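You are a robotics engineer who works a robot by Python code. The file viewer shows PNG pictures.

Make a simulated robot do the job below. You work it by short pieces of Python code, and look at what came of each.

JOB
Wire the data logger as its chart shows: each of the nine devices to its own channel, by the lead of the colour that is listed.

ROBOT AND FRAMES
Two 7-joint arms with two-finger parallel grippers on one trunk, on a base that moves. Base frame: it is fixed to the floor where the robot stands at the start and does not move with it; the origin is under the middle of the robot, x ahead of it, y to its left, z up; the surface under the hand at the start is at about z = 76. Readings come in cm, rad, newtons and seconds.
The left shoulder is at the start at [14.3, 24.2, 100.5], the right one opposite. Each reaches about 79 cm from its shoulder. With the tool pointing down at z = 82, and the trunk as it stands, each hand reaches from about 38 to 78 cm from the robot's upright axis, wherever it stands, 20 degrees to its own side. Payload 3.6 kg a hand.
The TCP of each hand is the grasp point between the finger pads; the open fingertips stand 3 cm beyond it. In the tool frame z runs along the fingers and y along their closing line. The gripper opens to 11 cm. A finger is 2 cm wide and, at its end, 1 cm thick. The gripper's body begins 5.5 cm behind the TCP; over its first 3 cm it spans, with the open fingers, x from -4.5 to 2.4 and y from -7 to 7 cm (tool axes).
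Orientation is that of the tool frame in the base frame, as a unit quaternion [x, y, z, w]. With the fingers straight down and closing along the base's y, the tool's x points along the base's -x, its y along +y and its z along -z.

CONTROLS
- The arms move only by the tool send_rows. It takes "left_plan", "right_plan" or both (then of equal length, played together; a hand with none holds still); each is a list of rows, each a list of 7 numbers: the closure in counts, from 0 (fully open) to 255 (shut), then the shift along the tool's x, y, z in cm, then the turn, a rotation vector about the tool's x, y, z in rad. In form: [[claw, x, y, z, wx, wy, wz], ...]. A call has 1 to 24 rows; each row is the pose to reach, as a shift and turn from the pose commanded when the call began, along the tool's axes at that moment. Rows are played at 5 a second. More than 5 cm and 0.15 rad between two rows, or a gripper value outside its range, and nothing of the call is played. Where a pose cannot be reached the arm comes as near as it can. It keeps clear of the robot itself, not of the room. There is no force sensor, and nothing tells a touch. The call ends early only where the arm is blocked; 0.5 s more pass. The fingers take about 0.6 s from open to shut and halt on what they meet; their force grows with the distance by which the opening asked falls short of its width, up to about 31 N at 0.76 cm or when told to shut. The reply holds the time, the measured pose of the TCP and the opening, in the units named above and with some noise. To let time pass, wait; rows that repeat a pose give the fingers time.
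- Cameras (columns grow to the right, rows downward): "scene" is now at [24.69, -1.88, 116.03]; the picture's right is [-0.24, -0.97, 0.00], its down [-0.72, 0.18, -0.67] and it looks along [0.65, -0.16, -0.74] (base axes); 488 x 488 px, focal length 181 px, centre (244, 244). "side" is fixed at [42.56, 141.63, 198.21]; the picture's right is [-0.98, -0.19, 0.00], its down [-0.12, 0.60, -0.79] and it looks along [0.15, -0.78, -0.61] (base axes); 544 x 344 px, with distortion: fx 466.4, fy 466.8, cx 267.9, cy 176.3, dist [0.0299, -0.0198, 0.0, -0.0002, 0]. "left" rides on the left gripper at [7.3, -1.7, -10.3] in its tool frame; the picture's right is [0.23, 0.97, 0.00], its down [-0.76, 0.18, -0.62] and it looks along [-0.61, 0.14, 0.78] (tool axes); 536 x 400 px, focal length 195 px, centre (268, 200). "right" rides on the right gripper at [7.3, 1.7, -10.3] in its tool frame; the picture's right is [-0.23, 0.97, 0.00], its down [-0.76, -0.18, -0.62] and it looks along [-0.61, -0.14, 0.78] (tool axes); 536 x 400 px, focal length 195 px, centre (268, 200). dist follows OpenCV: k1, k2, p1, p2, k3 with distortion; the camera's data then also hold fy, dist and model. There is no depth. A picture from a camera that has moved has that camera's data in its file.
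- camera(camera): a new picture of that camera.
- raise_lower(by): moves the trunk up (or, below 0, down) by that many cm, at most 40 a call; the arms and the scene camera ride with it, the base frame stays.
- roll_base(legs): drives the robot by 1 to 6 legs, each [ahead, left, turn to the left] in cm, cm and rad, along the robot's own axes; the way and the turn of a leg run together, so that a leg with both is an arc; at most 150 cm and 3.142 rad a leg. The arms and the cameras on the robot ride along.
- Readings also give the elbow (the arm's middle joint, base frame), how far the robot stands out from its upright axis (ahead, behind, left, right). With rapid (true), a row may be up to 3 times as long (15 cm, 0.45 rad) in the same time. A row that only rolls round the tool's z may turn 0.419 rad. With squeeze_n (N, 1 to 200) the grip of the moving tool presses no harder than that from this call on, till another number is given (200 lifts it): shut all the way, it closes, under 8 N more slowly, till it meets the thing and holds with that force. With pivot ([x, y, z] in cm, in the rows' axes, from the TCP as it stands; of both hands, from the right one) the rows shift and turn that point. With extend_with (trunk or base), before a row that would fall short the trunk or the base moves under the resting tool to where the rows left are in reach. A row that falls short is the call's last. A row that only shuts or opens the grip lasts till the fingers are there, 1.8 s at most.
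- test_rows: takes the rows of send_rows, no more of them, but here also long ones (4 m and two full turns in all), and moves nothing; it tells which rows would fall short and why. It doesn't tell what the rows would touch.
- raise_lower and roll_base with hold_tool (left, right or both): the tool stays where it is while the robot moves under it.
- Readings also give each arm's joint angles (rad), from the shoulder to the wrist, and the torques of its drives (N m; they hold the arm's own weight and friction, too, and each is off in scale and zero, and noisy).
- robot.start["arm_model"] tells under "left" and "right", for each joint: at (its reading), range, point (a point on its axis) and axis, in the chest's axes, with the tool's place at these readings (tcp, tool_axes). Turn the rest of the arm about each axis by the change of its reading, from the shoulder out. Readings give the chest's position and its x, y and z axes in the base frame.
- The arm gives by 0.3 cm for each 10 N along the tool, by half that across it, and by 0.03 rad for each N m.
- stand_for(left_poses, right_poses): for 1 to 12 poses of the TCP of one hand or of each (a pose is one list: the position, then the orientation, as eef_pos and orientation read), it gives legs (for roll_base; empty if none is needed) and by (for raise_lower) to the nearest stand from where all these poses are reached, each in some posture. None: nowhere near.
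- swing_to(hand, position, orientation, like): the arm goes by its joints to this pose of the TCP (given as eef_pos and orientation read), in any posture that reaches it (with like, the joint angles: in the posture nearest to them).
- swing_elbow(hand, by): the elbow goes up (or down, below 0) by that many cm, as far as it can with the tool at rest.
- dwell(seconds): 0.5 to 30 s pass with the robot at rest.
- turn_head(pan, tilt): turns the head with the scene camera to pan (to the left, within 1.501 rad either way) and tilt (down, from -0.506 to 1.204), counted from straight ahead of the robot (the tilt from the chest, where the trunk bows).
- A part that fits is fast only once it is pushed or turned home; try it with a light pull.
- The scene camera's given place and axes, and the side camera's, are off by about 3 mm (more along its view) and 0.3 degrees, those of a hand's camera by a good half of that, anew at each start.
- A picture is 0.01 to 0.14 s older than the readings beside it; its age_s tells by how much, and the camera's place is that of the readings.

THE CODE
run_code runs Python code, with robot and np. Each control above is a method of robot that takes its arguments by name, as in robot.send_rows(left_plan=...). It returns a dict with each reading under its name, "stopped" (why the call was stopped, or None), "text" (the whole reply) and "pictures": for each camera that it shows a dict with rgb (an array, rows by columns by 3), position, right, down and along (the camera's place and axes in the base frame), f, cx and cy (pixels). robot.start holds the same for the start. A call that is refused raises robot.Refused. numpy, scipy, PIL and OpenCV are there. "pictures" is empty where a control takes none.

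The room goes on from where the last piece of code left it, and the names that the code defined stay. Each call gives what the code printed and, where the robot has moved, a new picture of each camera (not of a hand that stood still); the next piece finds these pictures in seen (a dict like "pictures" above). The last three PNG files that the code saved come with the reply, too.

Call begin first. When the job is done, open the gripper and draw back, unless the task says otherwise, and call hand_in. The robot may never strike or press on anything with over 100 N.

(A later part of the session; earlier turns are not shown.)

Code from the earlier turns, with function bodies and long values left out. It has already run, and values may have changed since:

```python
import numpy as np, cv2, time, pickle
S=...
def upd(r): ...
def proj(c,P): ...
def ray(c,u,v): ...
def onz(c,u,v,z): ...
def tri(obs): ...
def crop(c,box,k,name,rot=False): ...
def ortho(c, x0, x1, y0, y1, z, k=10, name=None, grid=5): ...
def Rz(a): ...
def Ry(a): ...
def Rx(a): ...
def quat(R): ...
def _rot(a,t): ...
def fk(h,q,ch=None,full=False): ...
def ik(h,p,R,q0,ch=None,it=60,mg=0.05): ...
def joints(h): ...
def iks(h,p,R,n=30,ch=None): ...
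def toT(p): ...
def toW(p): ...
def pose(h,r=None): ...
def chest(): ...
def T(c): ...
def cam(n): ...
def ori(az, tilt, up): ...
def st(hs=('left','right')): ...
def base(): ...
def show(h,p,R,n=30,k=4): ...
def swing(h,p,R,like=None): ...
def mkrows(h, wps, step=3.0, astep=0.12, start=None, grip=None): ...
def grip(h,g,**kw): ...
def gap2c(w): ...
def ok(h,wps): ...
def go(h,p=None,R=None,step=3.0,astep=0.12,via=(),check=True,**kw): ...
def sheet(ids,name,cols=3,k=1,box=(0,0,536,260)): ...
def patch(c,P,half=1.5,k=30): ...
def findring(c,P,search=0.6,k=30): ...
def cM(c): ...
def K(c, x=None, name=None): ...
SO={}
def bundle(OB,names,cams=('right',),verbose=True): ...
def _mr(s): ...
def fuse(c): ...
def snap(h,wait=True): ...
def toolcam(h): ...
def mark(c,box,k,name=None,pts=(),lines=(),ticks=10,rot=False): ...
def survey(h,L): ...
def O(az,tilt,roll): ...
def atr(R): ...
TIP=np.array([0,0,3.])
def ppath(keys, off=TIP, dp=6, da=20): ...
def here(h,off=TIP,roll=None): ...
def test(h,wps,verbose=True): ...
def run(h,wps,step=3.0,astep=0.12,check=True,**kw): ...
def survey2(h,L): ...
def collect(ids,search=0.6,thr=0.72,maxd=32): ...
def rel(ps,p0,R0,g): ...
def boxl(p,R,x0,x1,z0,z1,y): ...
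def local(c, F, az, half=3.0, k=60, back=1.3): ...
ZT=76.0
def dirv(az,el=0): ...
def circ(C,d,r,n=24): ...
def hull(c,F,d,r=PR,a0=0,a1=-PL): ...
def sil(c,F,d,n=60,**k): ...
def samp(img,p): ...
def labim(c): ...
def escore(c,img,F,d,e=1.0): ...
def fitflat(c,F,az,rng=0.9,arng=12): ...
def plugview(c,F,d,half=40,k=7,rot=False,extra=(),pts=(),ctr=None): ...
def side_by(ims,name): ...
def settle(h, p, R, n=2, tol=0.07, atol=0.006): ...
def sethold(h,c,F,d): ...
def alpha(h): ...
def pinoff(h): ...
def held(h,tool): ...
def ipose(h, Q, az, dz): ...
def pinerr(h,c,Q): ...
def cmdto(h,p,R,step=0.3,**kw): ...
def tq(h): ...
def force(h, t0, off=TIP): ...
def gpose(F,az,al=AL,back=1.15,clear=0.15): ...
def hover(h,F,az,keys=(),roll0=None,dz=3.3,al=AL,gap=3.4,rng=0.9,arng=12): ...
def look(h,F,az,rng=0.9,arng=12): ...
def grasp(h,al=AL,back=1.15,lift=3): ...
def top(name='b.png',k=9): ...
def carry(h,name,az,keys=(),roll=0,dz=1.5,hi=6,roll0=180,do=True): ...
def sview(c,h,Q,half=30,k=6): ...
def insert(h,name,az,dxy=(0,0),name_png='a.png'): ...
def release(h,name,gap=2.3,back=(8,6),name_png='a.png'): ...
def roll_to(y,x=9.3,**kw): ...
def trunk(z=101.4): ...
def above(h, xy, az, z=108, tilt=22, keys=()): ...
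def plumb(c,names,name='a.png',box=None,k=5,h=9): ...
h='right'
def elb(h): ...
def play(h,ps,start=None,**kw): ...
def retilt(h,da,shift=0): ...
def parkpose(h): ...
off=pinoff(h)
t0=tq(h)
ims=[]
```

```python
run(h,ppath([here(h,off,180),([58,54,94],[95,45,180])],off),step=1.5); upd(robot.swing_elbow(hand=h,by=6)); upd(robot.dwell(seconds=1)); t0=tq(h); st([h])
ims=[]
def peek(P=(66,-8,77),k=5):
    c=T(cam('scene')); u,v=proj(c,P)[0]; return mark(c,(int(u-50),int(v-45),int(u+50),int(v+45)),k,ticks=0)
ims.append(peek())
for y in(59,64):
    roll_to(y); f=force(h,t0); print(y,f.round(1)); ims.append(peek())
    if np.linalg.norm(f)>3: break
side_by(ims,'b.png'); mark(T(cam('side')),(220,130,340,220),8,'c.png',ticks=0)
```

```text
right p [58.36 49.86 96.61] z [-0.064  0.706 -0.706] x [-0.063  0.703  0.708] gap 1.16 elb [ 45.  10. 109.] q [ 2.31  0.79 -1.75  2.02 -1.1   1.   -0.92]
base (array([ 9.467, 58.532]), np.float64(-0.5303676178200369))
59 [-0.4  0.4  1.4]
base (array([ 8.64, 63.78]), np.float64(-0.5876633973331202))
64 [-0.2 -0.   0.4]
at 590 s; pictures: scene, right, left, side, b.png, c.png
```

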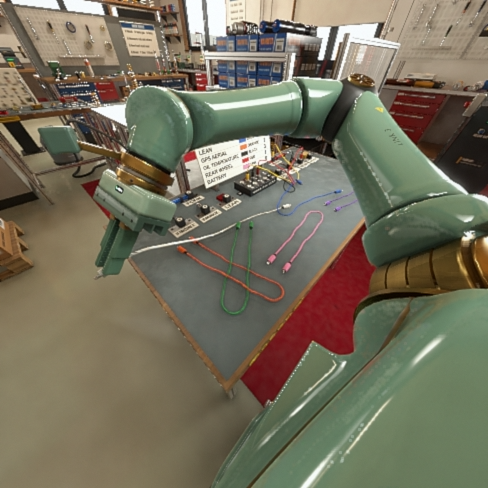

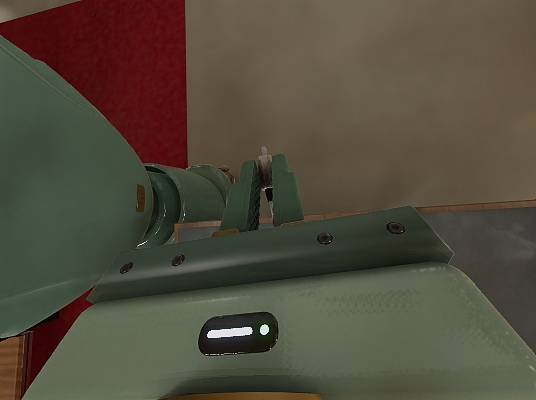

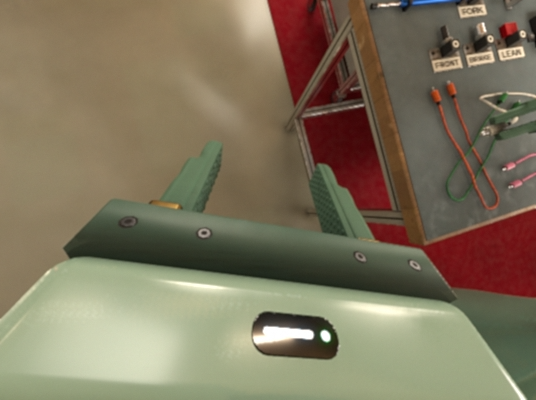

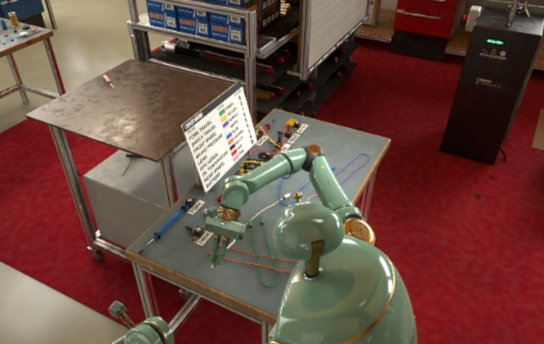

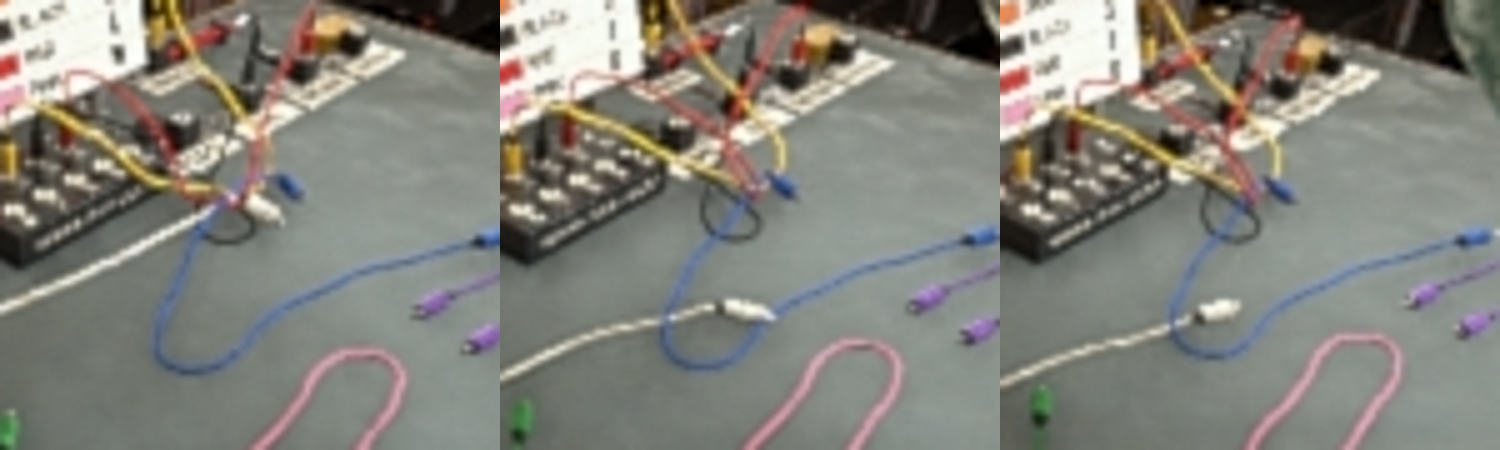

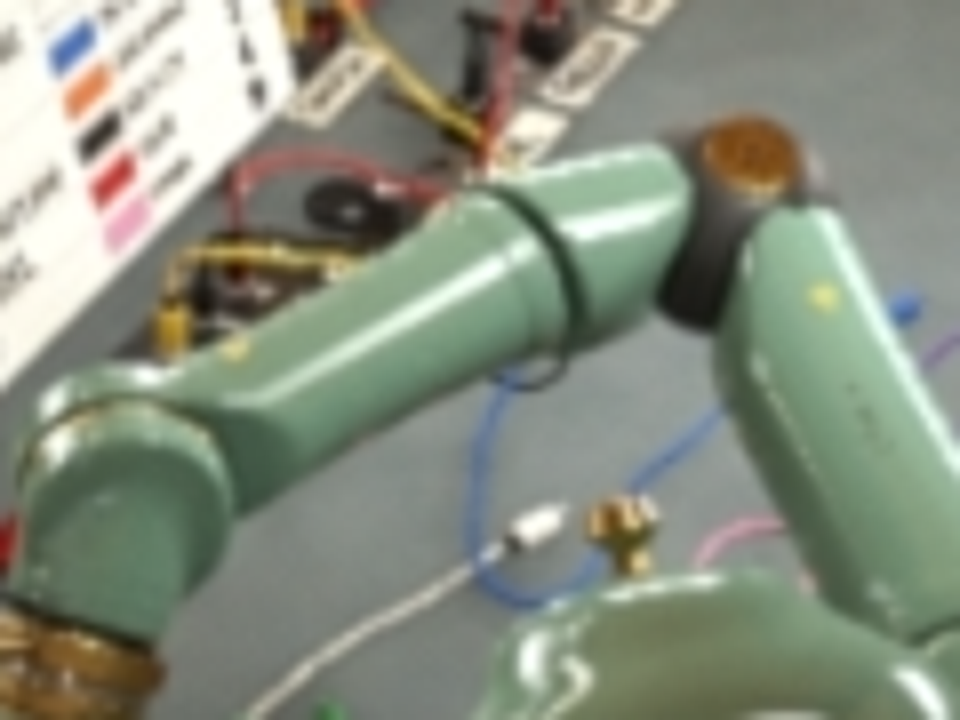

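```python
upd(robot.turn_head(pan=-0.35,tilt=0.8))
roll_to(50); al=alpha(h)
keys=[([66,40,96],[60,45,170]),([72,32,92],[0,al,0])]
if carry(h,'BRAKE',0,keys=keys,roll=0,dz=-2,do=False):
    c=carry(h,'BRAKE',0,keys=keys,roll=0); sview(c,h,SO['BRAKE'],40).save('b.png')
```

```text
base (array([ 9.572, 50.43 ]), np.float64(-0.5303676178200369))
right p [78.26 28.55 84.62] z [ 0.64   0.001 -0.768] x [-0.768  0.002 -0.64 ] gap 1.16 elb [ 47.   7. 109.] q [ 2.28  0.73 -2.14  1.8  -2.37  1.04 -2.09]
pin [-0.072 -0.122  1.52 ]
at 606 s; pictures: scene, right, left, side, b.png
```

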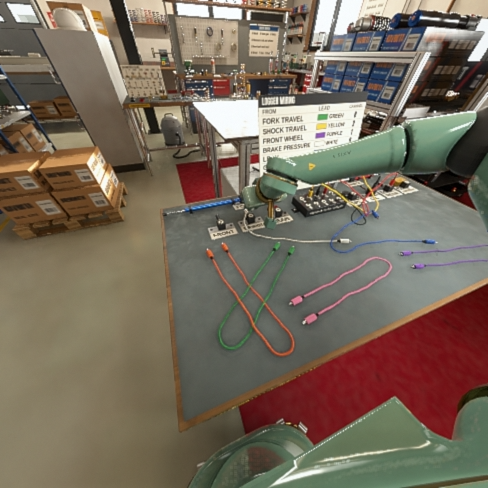

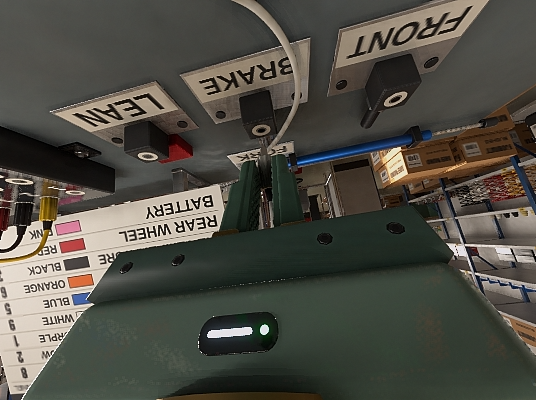

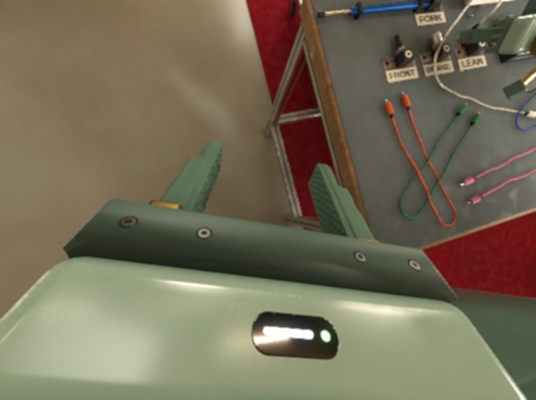

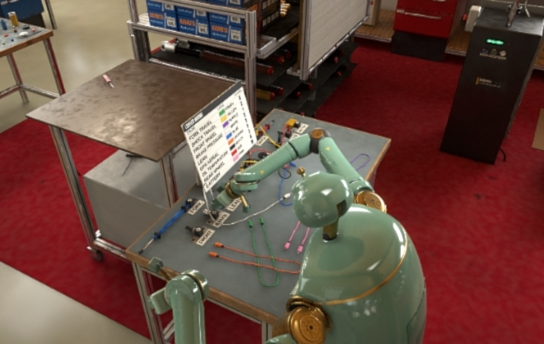

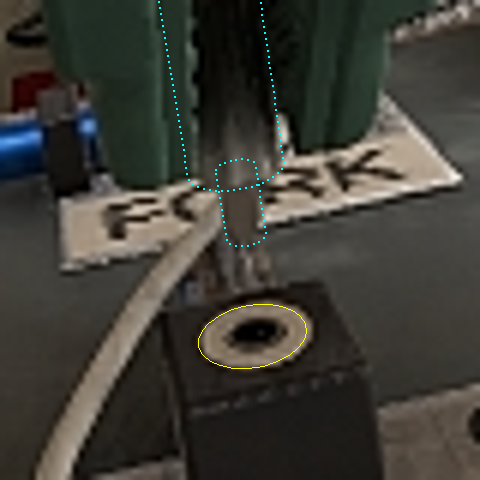

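```python
if insert(h,'BRAKE',0):
    release(h,'BRAKE',gap=2.6,back=(7,7))
    run(h,ppath([here(h,roll=0),([64,24,100],[0,40,0]),([62,20,101],[25,42,180])]))
    upd(robot.turn_head(pan=0,tilt=0.8)); roll_to(0); top()
```

```text
above [ 0.008 -0.011  0.55 ] ring (array([-0.038,  0.007,  0.   ]), 0.91)
   0.0 [ 0.002 -0.077 -0.119] [-2.   0.   0.2]
   -0.4 [ 0.01  -0.081 -0.233] [-0.4 -1.8  3.4]
   -0.8 [ 0.043 -0.036 -0.607] [-2.5 -2.   6.8]
   -1.2 [ 0.042 -0.03  -0.61 ] [ 0.  -3.  11.1]
   -1.6 [-0.006 -0.053 -1.033] [-0.4 -3.1 12.3]
   -1.9 [-0.006 -0.057 -1.075] [-2.8 -3.9 19.1]
pull [ 0.035  0.027 -1.003] [-3.1 -0.3 -4.7]
push [-0.041  0.029 -1.005] [-4.4 -2.1 14. ]
seated
base (array([ 9.231, -0.154]), np.float64(-0.7022549563592868))
at 639 s; pictures: scene, right, left, side, a.png, b.png
```

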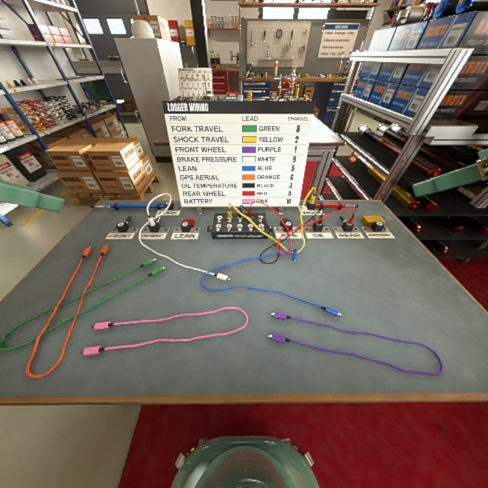

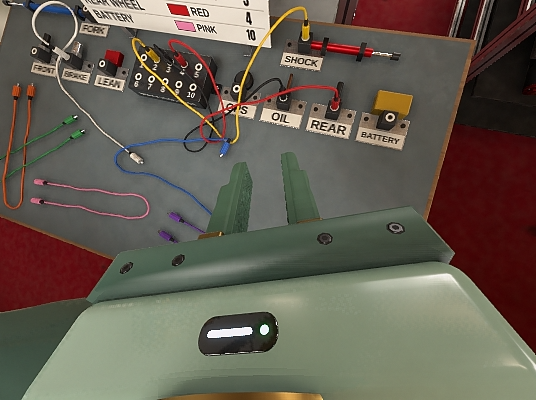

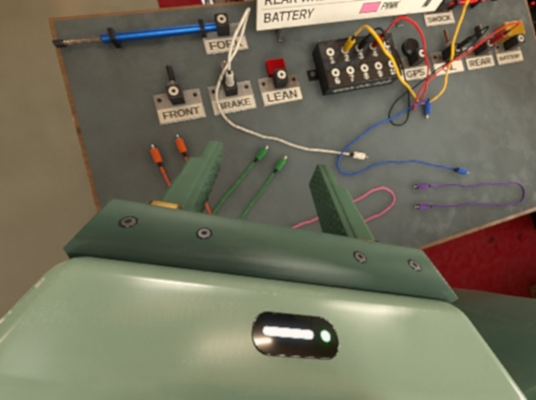

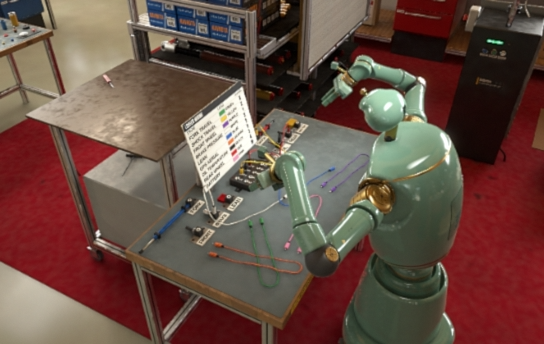

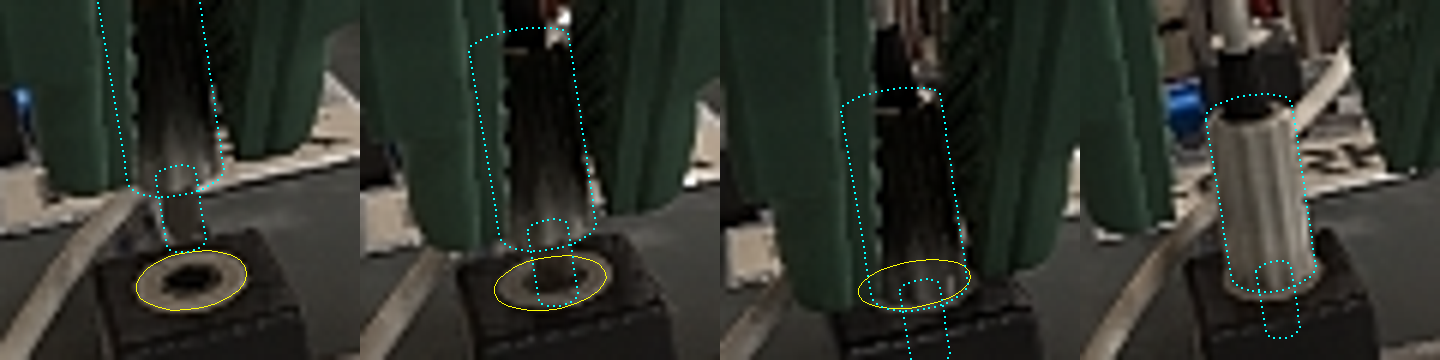

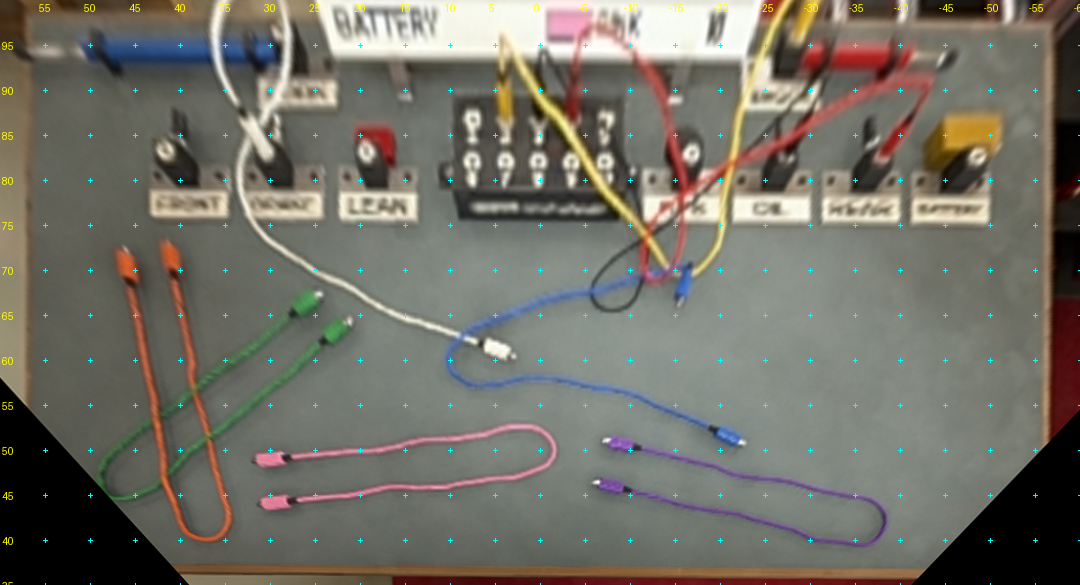

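```python
grip(h,gap2c(6))
run(h,ppath([here(h,roll=180),([60,-10,98],[70,30,180]),([63,-8,93],[85,25,180])])); ca=snap(h)
run(h,ppath([here(h,roll=180),([62,2,92],[100,12,180]),([64,2,86],[108,10,180])])); cb=snap(h); st([h])
side_by([ortho(x,52,80,-22,14,76.5,k=20,grid=2) for x in (ca,cb)],'b.png')
```

```text
right p [64.19  1.6  89.14] z [-0.053  0.168 -0.984] x [-0.307  0.935  0.176] gap 5.95 elb [ 53. -28. 108.] q [ 2.15  0.19 -1.7   1.47 -1.71  1.64 -1.14]
at 646 s; pictures: scene, right, side, b.png
```

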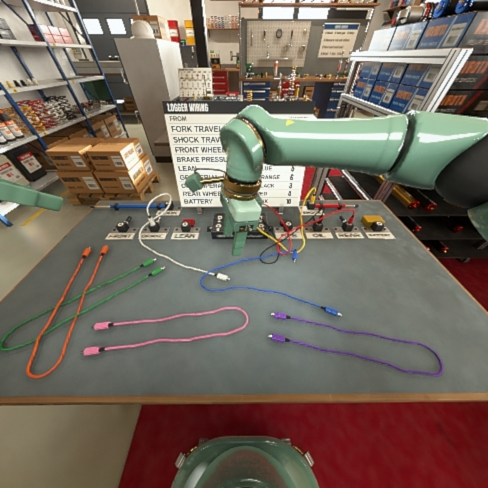

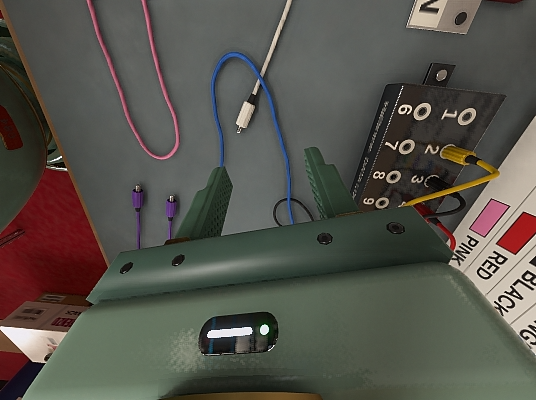

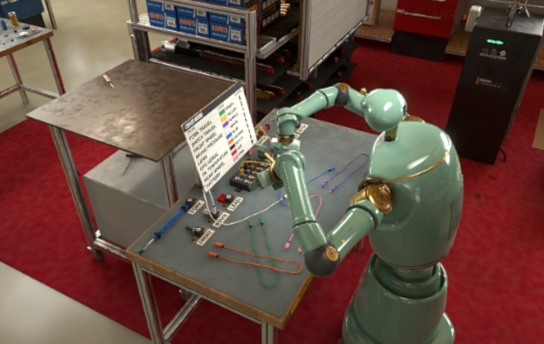

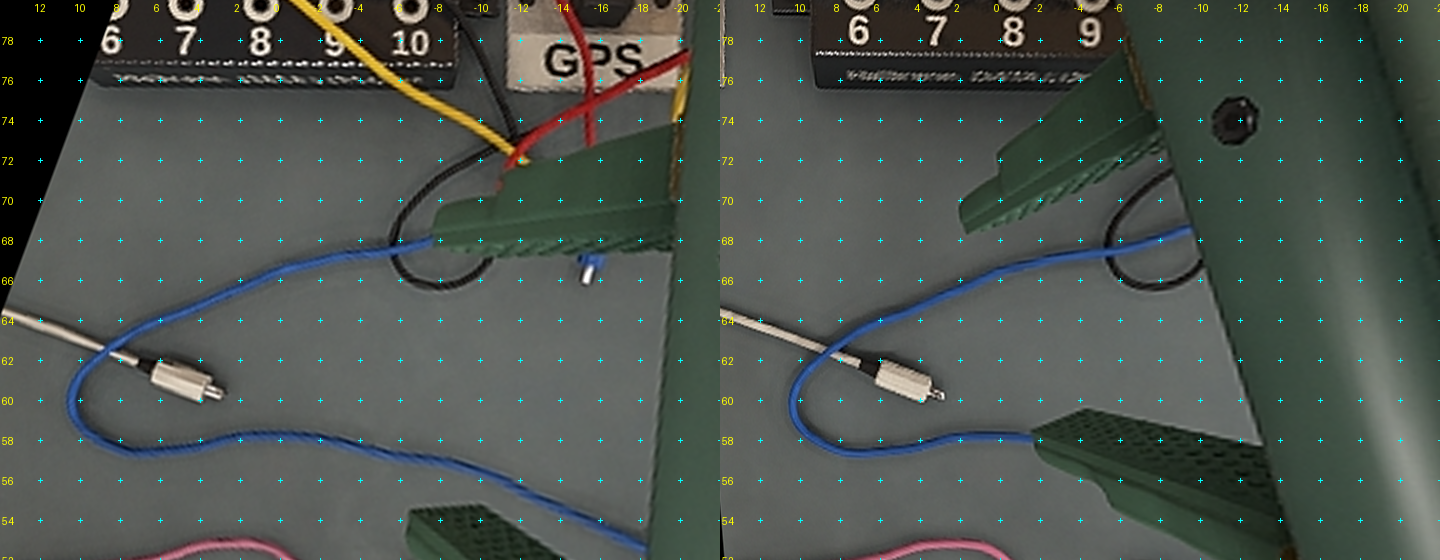

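```python
grip(h,gap2c(2.2)); a=[112,5,180]
run(h,ppath([here(h,roll=180),([65.2,3,80],a)]),step=1.5); R=O(*a); p=np.array([65.2,3,76.25])-R@TIP
c=settle(h,p+[0,0,2],R,n=1); play(h,mkrows(h,[(p,R)],0.5,start=c['tool']),start=c['tool']); grip(h,255); print('gap',S['last'][h+'_finger_gap'])
cmdto(h,p+[0,0,2],R,step=1); t0=tq(h)
ims=[]
for tp in([63.5,7,81],[62,11,85],[61,13,92]):
    run(h,ppath([here(h,roll=180),(tp,[110,15,180])]),step=1); print(tp,force(h,t0).round(1)); ims.append(peek((68,-6,78)))
    if np.linalg.norm(force(h,t0))>5: break
side_by(ims,'b.png')
```

```text
gap 0.27
[63.5, 7, 81] [ 0.  -1.1  1.4]
[62, 11, 85] [-0.5 -0.2  1.2]
[61, 13, 92] [-0.9  0.8  1.9]
at 659 s; pictures: scene, right, side, b.png
```

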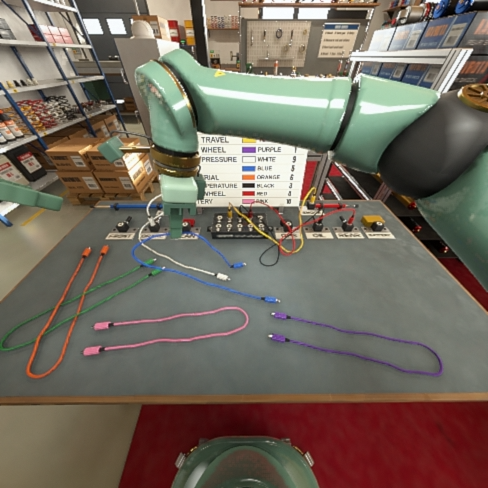

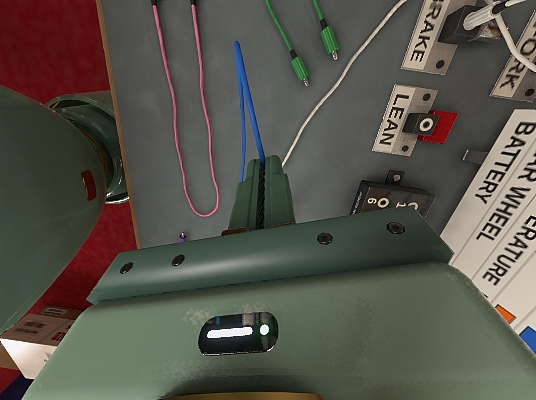

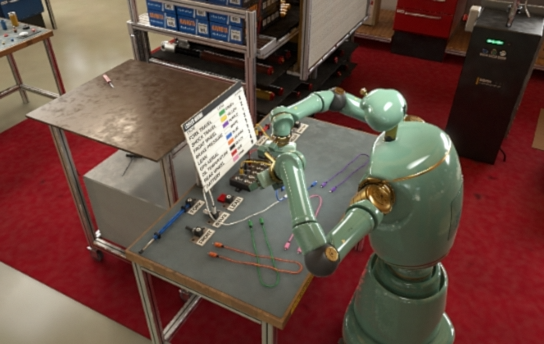

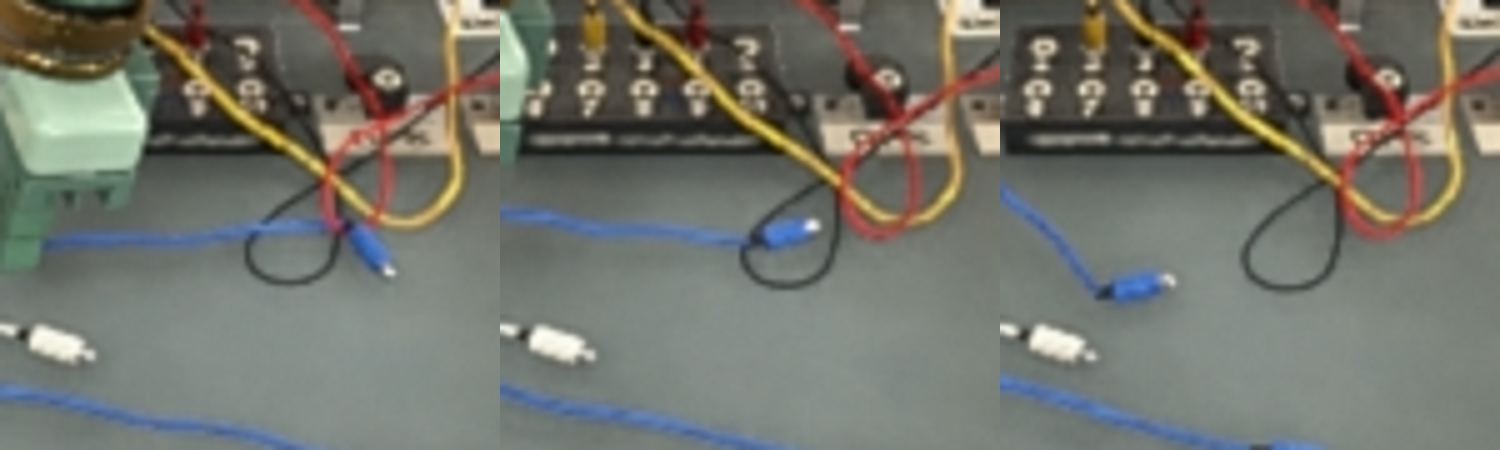

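```python
w=ppath([here(h,roll=180),([59,6,102],[108,18,180]),([60,-32,101],[100,20,180]),([61,-35,95],[100,20,180]),([59,-26,85],[102,15,180]),([58,-22,78],[104,12,180])])
run(h,w,step=1.5); grip(h,gap2c(2.5))
run(h,ppath([here(h,roll=180),([58,-22,92],[100,20,180]),([60,-32,101],[30,42,180])])); top()
```

```text
at 681 s; pictures: scene, right, side, b.png
```

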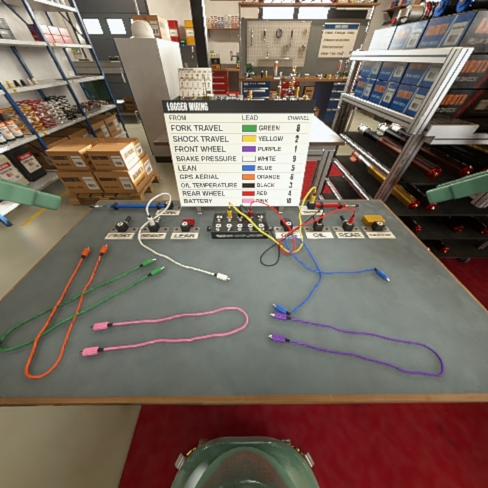

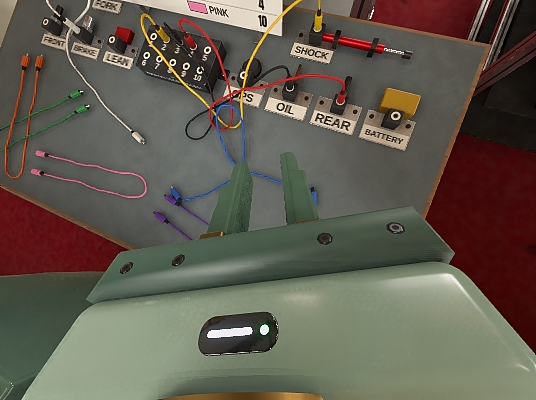

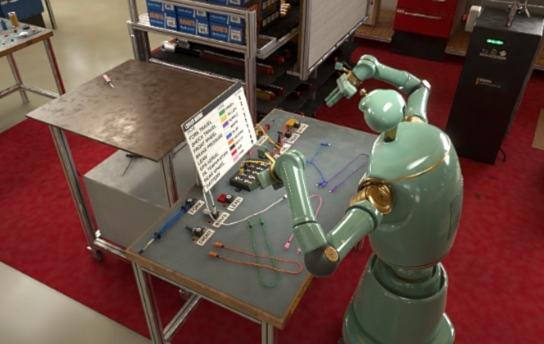

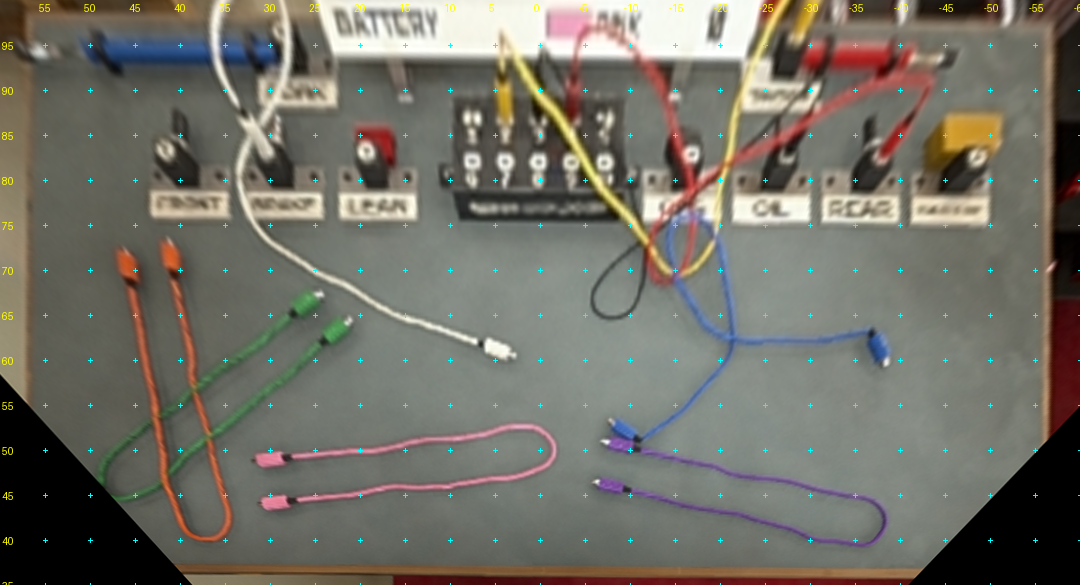

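```python
h='left'; roll_to(-8); trunk()
grip(h,0)
c=above(h,[78.5,-4],-30,z=109,keys=[([58,12,114],[-30,35,180])]); plumb(c,['1','6','8','9','10','5','GPS'],'b.png',k=4.5)
c=hover(h,[60.6,3.5],-110,keys=[([64,6,96],[-70,40,180])],roll0=180,gap=3.0)
```

```text
base (array([ 9.268, -8.776]), np.float64(-0.4157760587938739))
chest [ 21.611  -8.574 102.08 ]
plug [60.387  3.601 76.65 ] az -113.4 score 4.82
left p [61.79  6.73 82.36] z [-0.256 -0.724 -0.64 ] x [-0.215 -0.603  0.768] gap 3.02 elb [45. 39. 97.] q [ 1.72  0.94 -1.51  1.71 -1.25  1.39 -1.74]
at 694 s; pictures: scene, right, left, side, b.png, a.png
```

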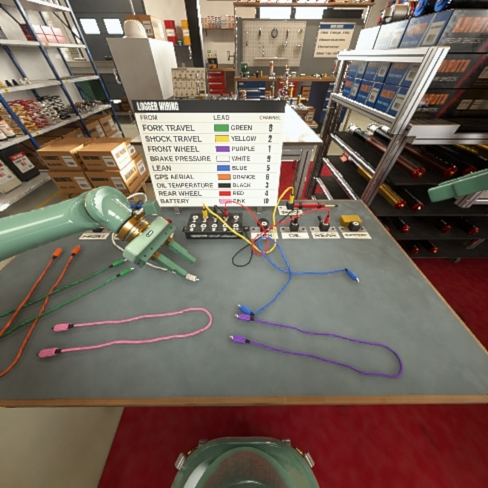

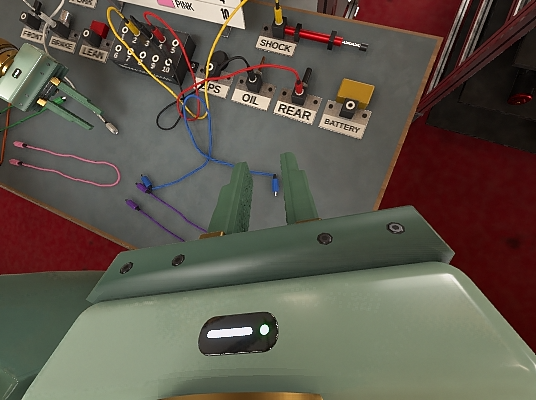

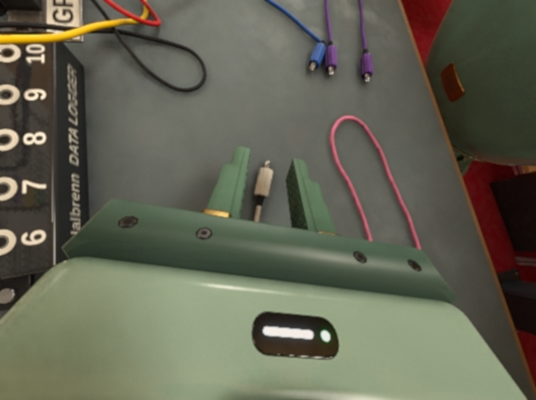

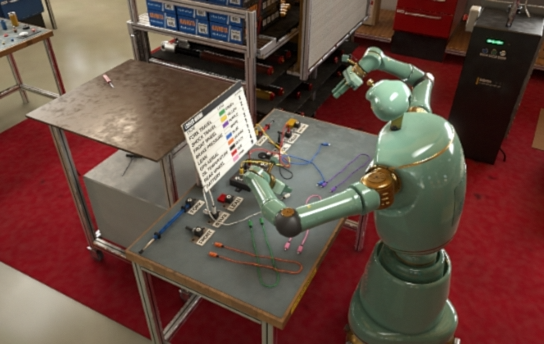

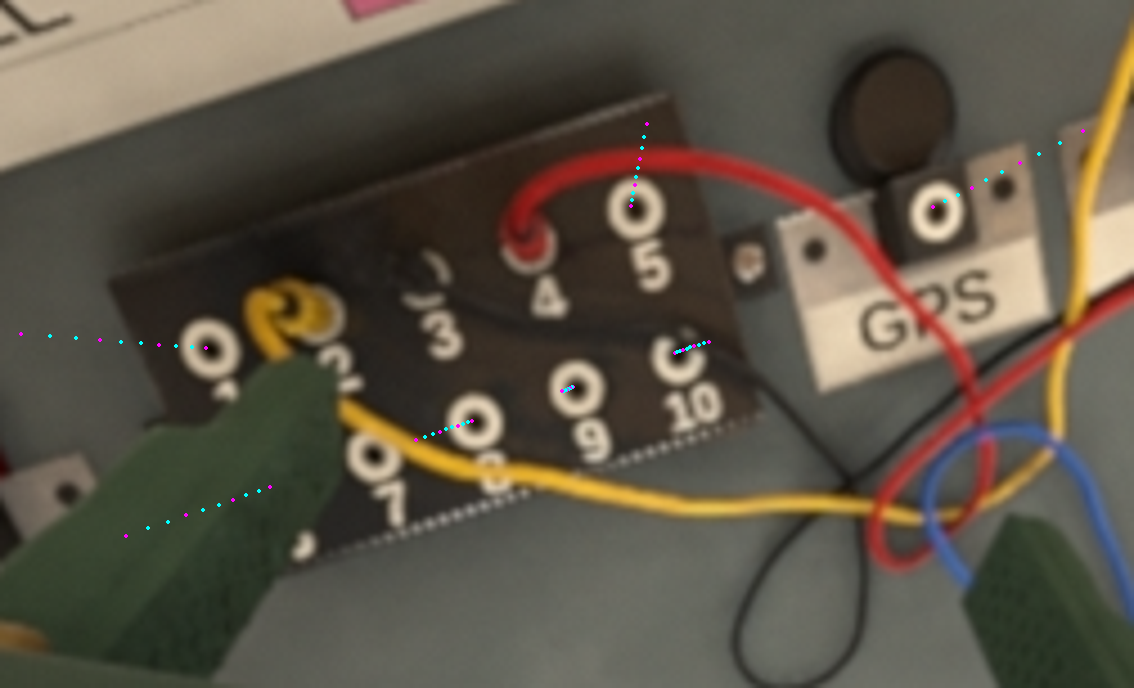

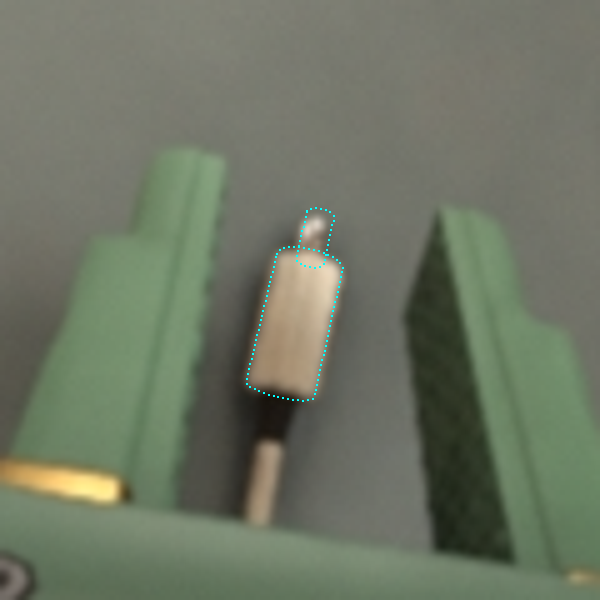

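```python
grasp(h); al=alpha(h)
keys=[([62,4,88],[-110,50,180]),([66,3,95],[-60,46,200]),([72,0,95],[-12,al,360])]
if carry(h,'9',-12,keys=keys,roll=360,dz=-2,hi=12,do=False):
    c=carry(h,'9',-12,keys=keys,roll=360,dz=9.5,hi=12); plumb(c,['9'],'b.png',box=(170,0,380,180),k=4.5)
```

```text
refit [0.056 0.031 0.   ] 0.6 4.56
down [ 0.045  0.058 -0.097] f [-0.139  0.027 -0.084]
gap 1.15
hold [0.625 0.    4.087] alpha 40.2
left p [76.03 -2.67 93.73] z [ 0.634 -0.137 -0.761] x [-0.744  0.16  -0.649] gap 1.15 elb [ 51.  25. 112.] q [ 2.34  0.42 -1.9   1.72 -2.23  1.24 -2.24]
pin [-0.202  0.035  9.799]
at 715 s; pictures: scene, left, side, a.png, b.png
```

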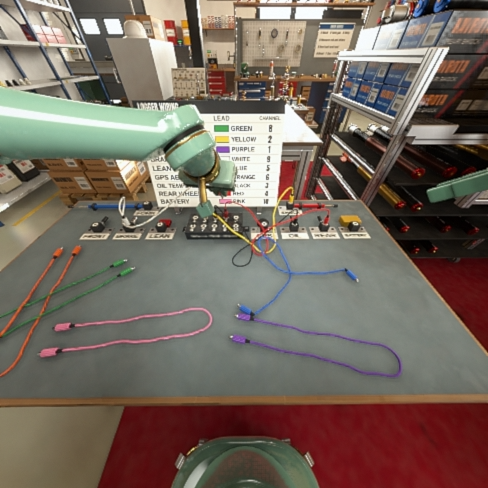

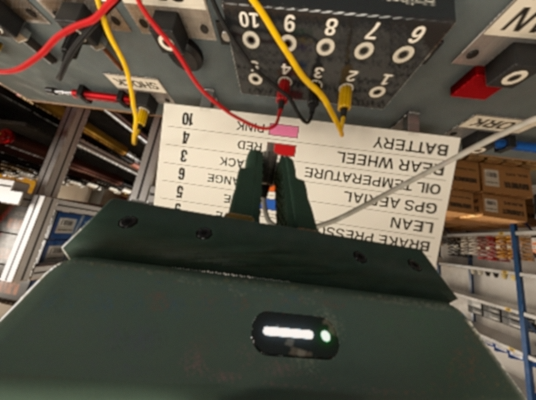

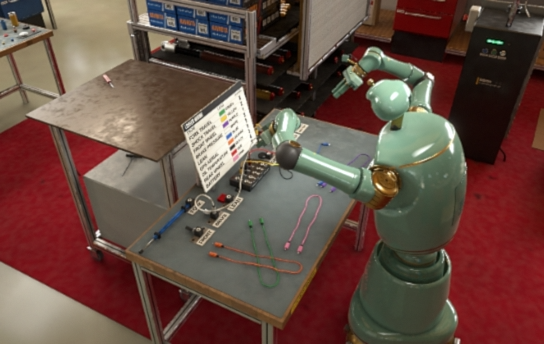

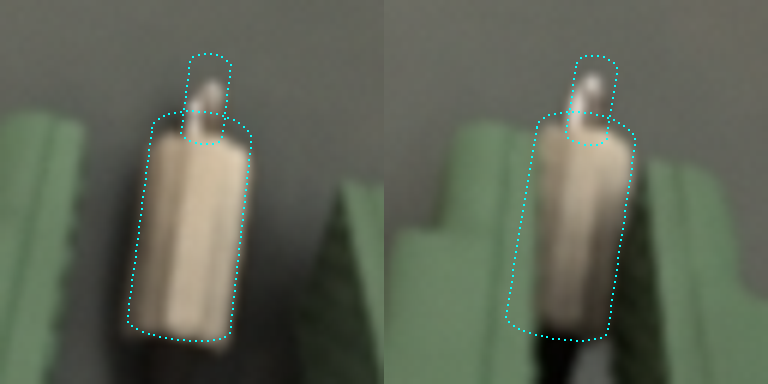

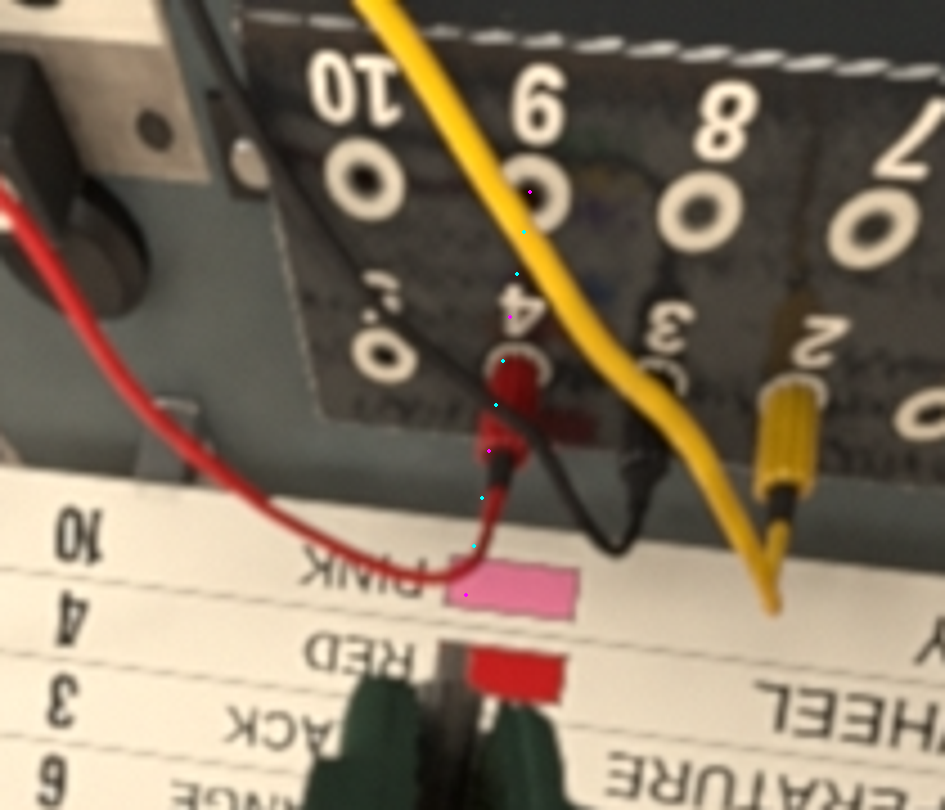

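```python
retilt(h,0,-0.15); Q=SO['9']; t0=tq(h)
go(h,*ipose(h,Q+[-0.5,0.2,0],-12,3),step=0.7); a=snap(h); print(force(h,t0))
go(h,*ipose(h,Q,-12,1.3),step=0.5); c=snap(h); print(force(h,t0),pinerr(h,c,Q))
side_by([sview(x,h,Q,70,4) for x in(a,c)],'b.png')
```

```text
[ 1.449 -0.437 -0.399]
[ 1.668 -1.011 -0.89 ] [-0.154  0.01   1.52 ]
at 720 s; pictures: scene, left, side, b.png
```

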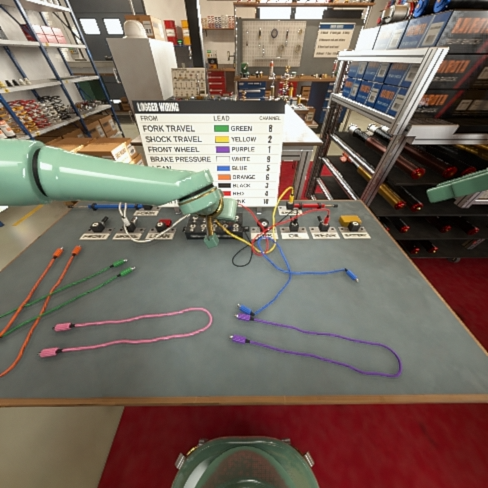

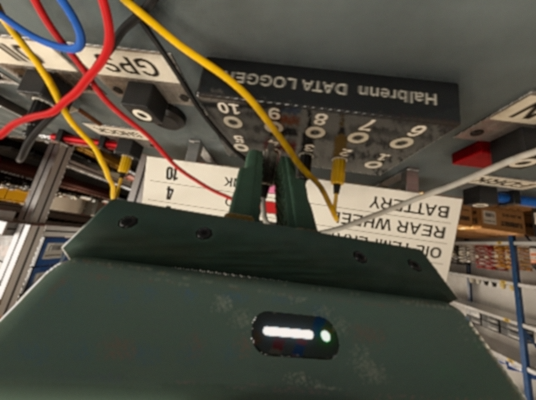

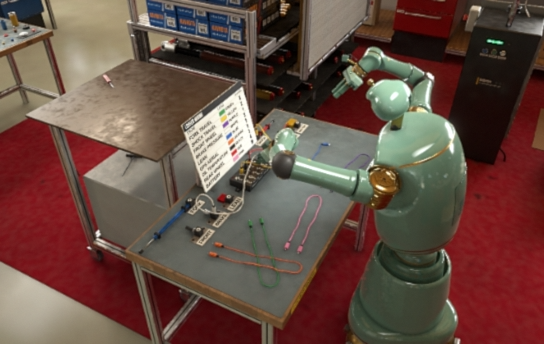

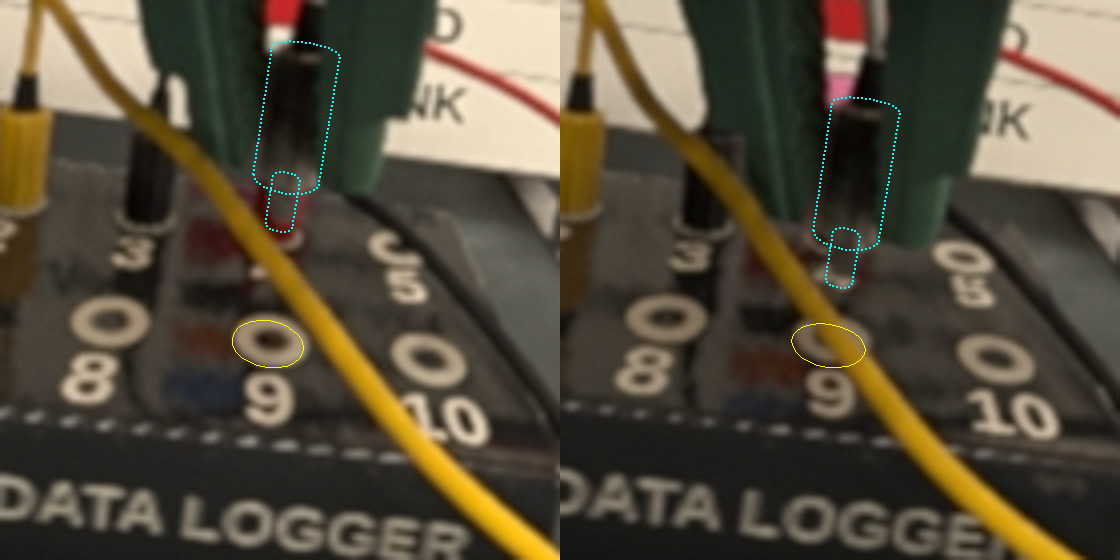

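```python
if insert(h,'9',-12):
    release(h,'9',gap=2.3,back=(4,10))
    run(h,ppath([here(h,roll=360),([66,2,100],[-12,40,360]),([66,8,100],[-25,35,180])])); grip(h,0)
    c=above(h,[78.5,2],-15,z=109); plumb(c,['1','6','8','10','5','GPS','LEAN'],'b.png',k=4)
```

```text
above [-0.059  0.026  0.625] ring (array([ 0.044, -0.033,  0.   ]), 0.64)
   0.0 [ 0.144 -0.049  0.015] [ 0.3 -0.6 -0.6]
   -0.4 [ 0.082  0.026 -0.29 ] [ 0.2 -0.4  2.9]
   -0.8 [ 0.012 -0.019 -0.591] [-1.4  0.6  5.9]
   -1.2 [ 0.025 -0.057 -0.627] [-1.8  1.  10. ]
   -1.6 [ 0.041 -0.025 -1.099] [-1.7  0.8 10.8]
   -1.9 [ 0.077 -0.019 -1.069] [-2.2  1.4 15.5]
pull [ 0.062 -0.061 -1.038] [-2.   0.4 -3.3]
push [ 0.083  0.091 -1.11 ] [-2.4  1.6 10.8]
seated
at 752 s; pictures: scene, left, side, a.png, b.png
```

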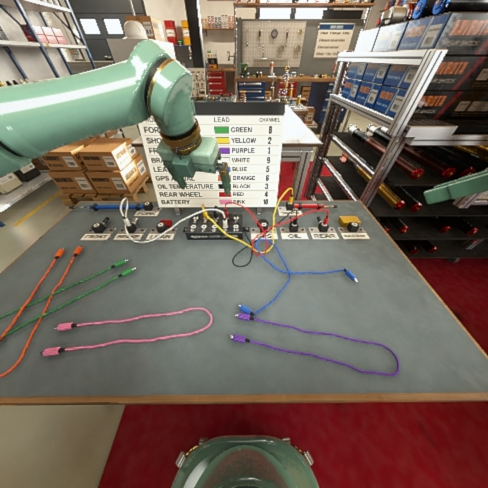

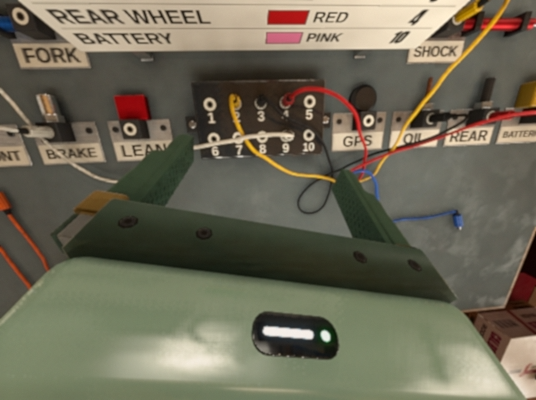

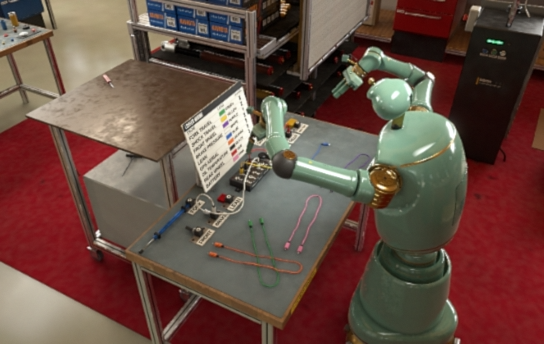

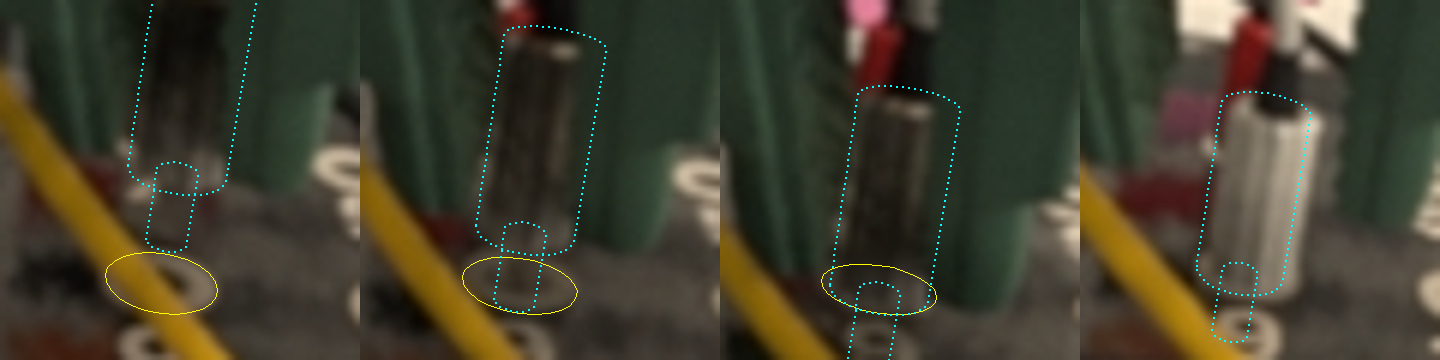

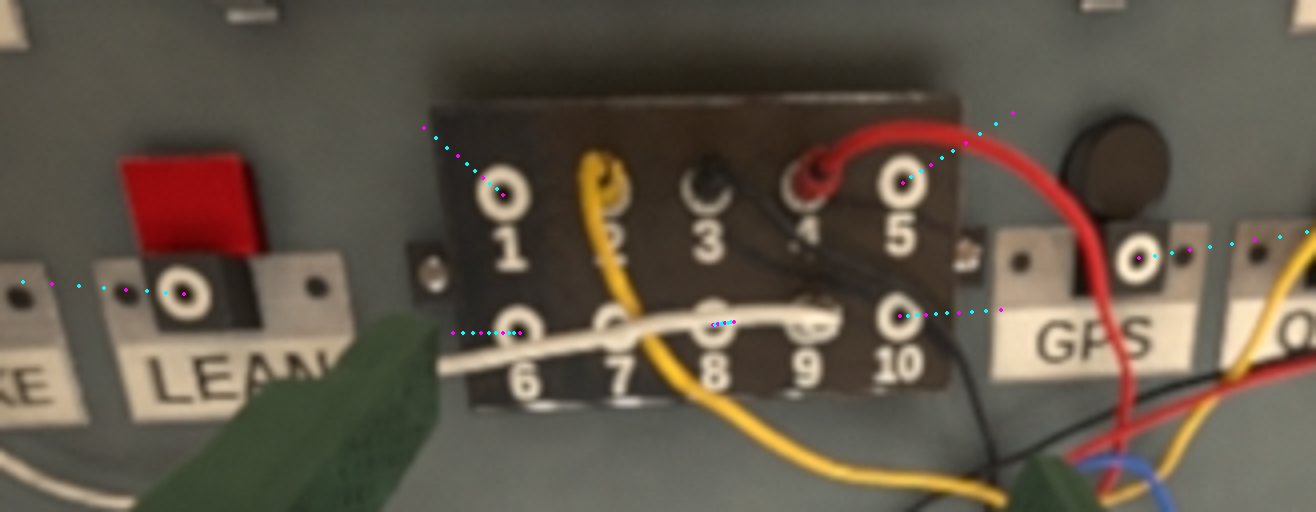

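```python
lib19 = r'''
def park(h,keys=(),roll0=180):
    tp,a=parkpose(h); run(h,ppath([here(h,roll=roll0)]+list(keys)+[(tp,a)]))
def vpick(h,F,az,taz,tilt=8,back=1.3,gap=None):
    # upright grip across the plug's body
    a=[taz,tilt,180]; R=O(*a); tip=np.array([F[0],F[1],ZT+0.3])-back*dirv(az); p=tip-R@TIP
    go(h,p+[0,0,2.2],R,step=1); c=settle(h,p+[0,0,2.2],R,n=1); t0=tq(h)
    play(h,mkrows(h,[(p,R)],0.5,start=c['tool']),start=c['tool']); print('f',force(h,t0).round(1))
    grip(h,255); print('gap',S['last'][h+'_finger_gap']); cmdto(h,p+[0,0,3],R,step=1)
'''
open('lib19.py','w').write(lib19); exec(lib19)
park('left',[([64,10,100],[-20,35,180])])
h='right'; S['grip'][h]=gap2c(3.5)
run(h,ppath([here(h,roll=180),([61,-38,90],[20,15,180]),([61.3,-37.6,81],[20,10,180])]))
c=look(h,[59.9,-38.0],-160,1.2,20)
```

```text
plug [ 59.909 -37.875  76.65 ] az -156.7 score 4.80
right p [ 60.95 -37.56  83.89] z [ 0.163  0.06  -0.985] x [0.925 0.337 0.173] gap 3.47 elb [ 38. -60. 102.] q [ 1.97  1.14 -1.61  2.09 -2.16  1.7   0.07]
at 758 s; pictures: scene, right, left, side, a.png
```

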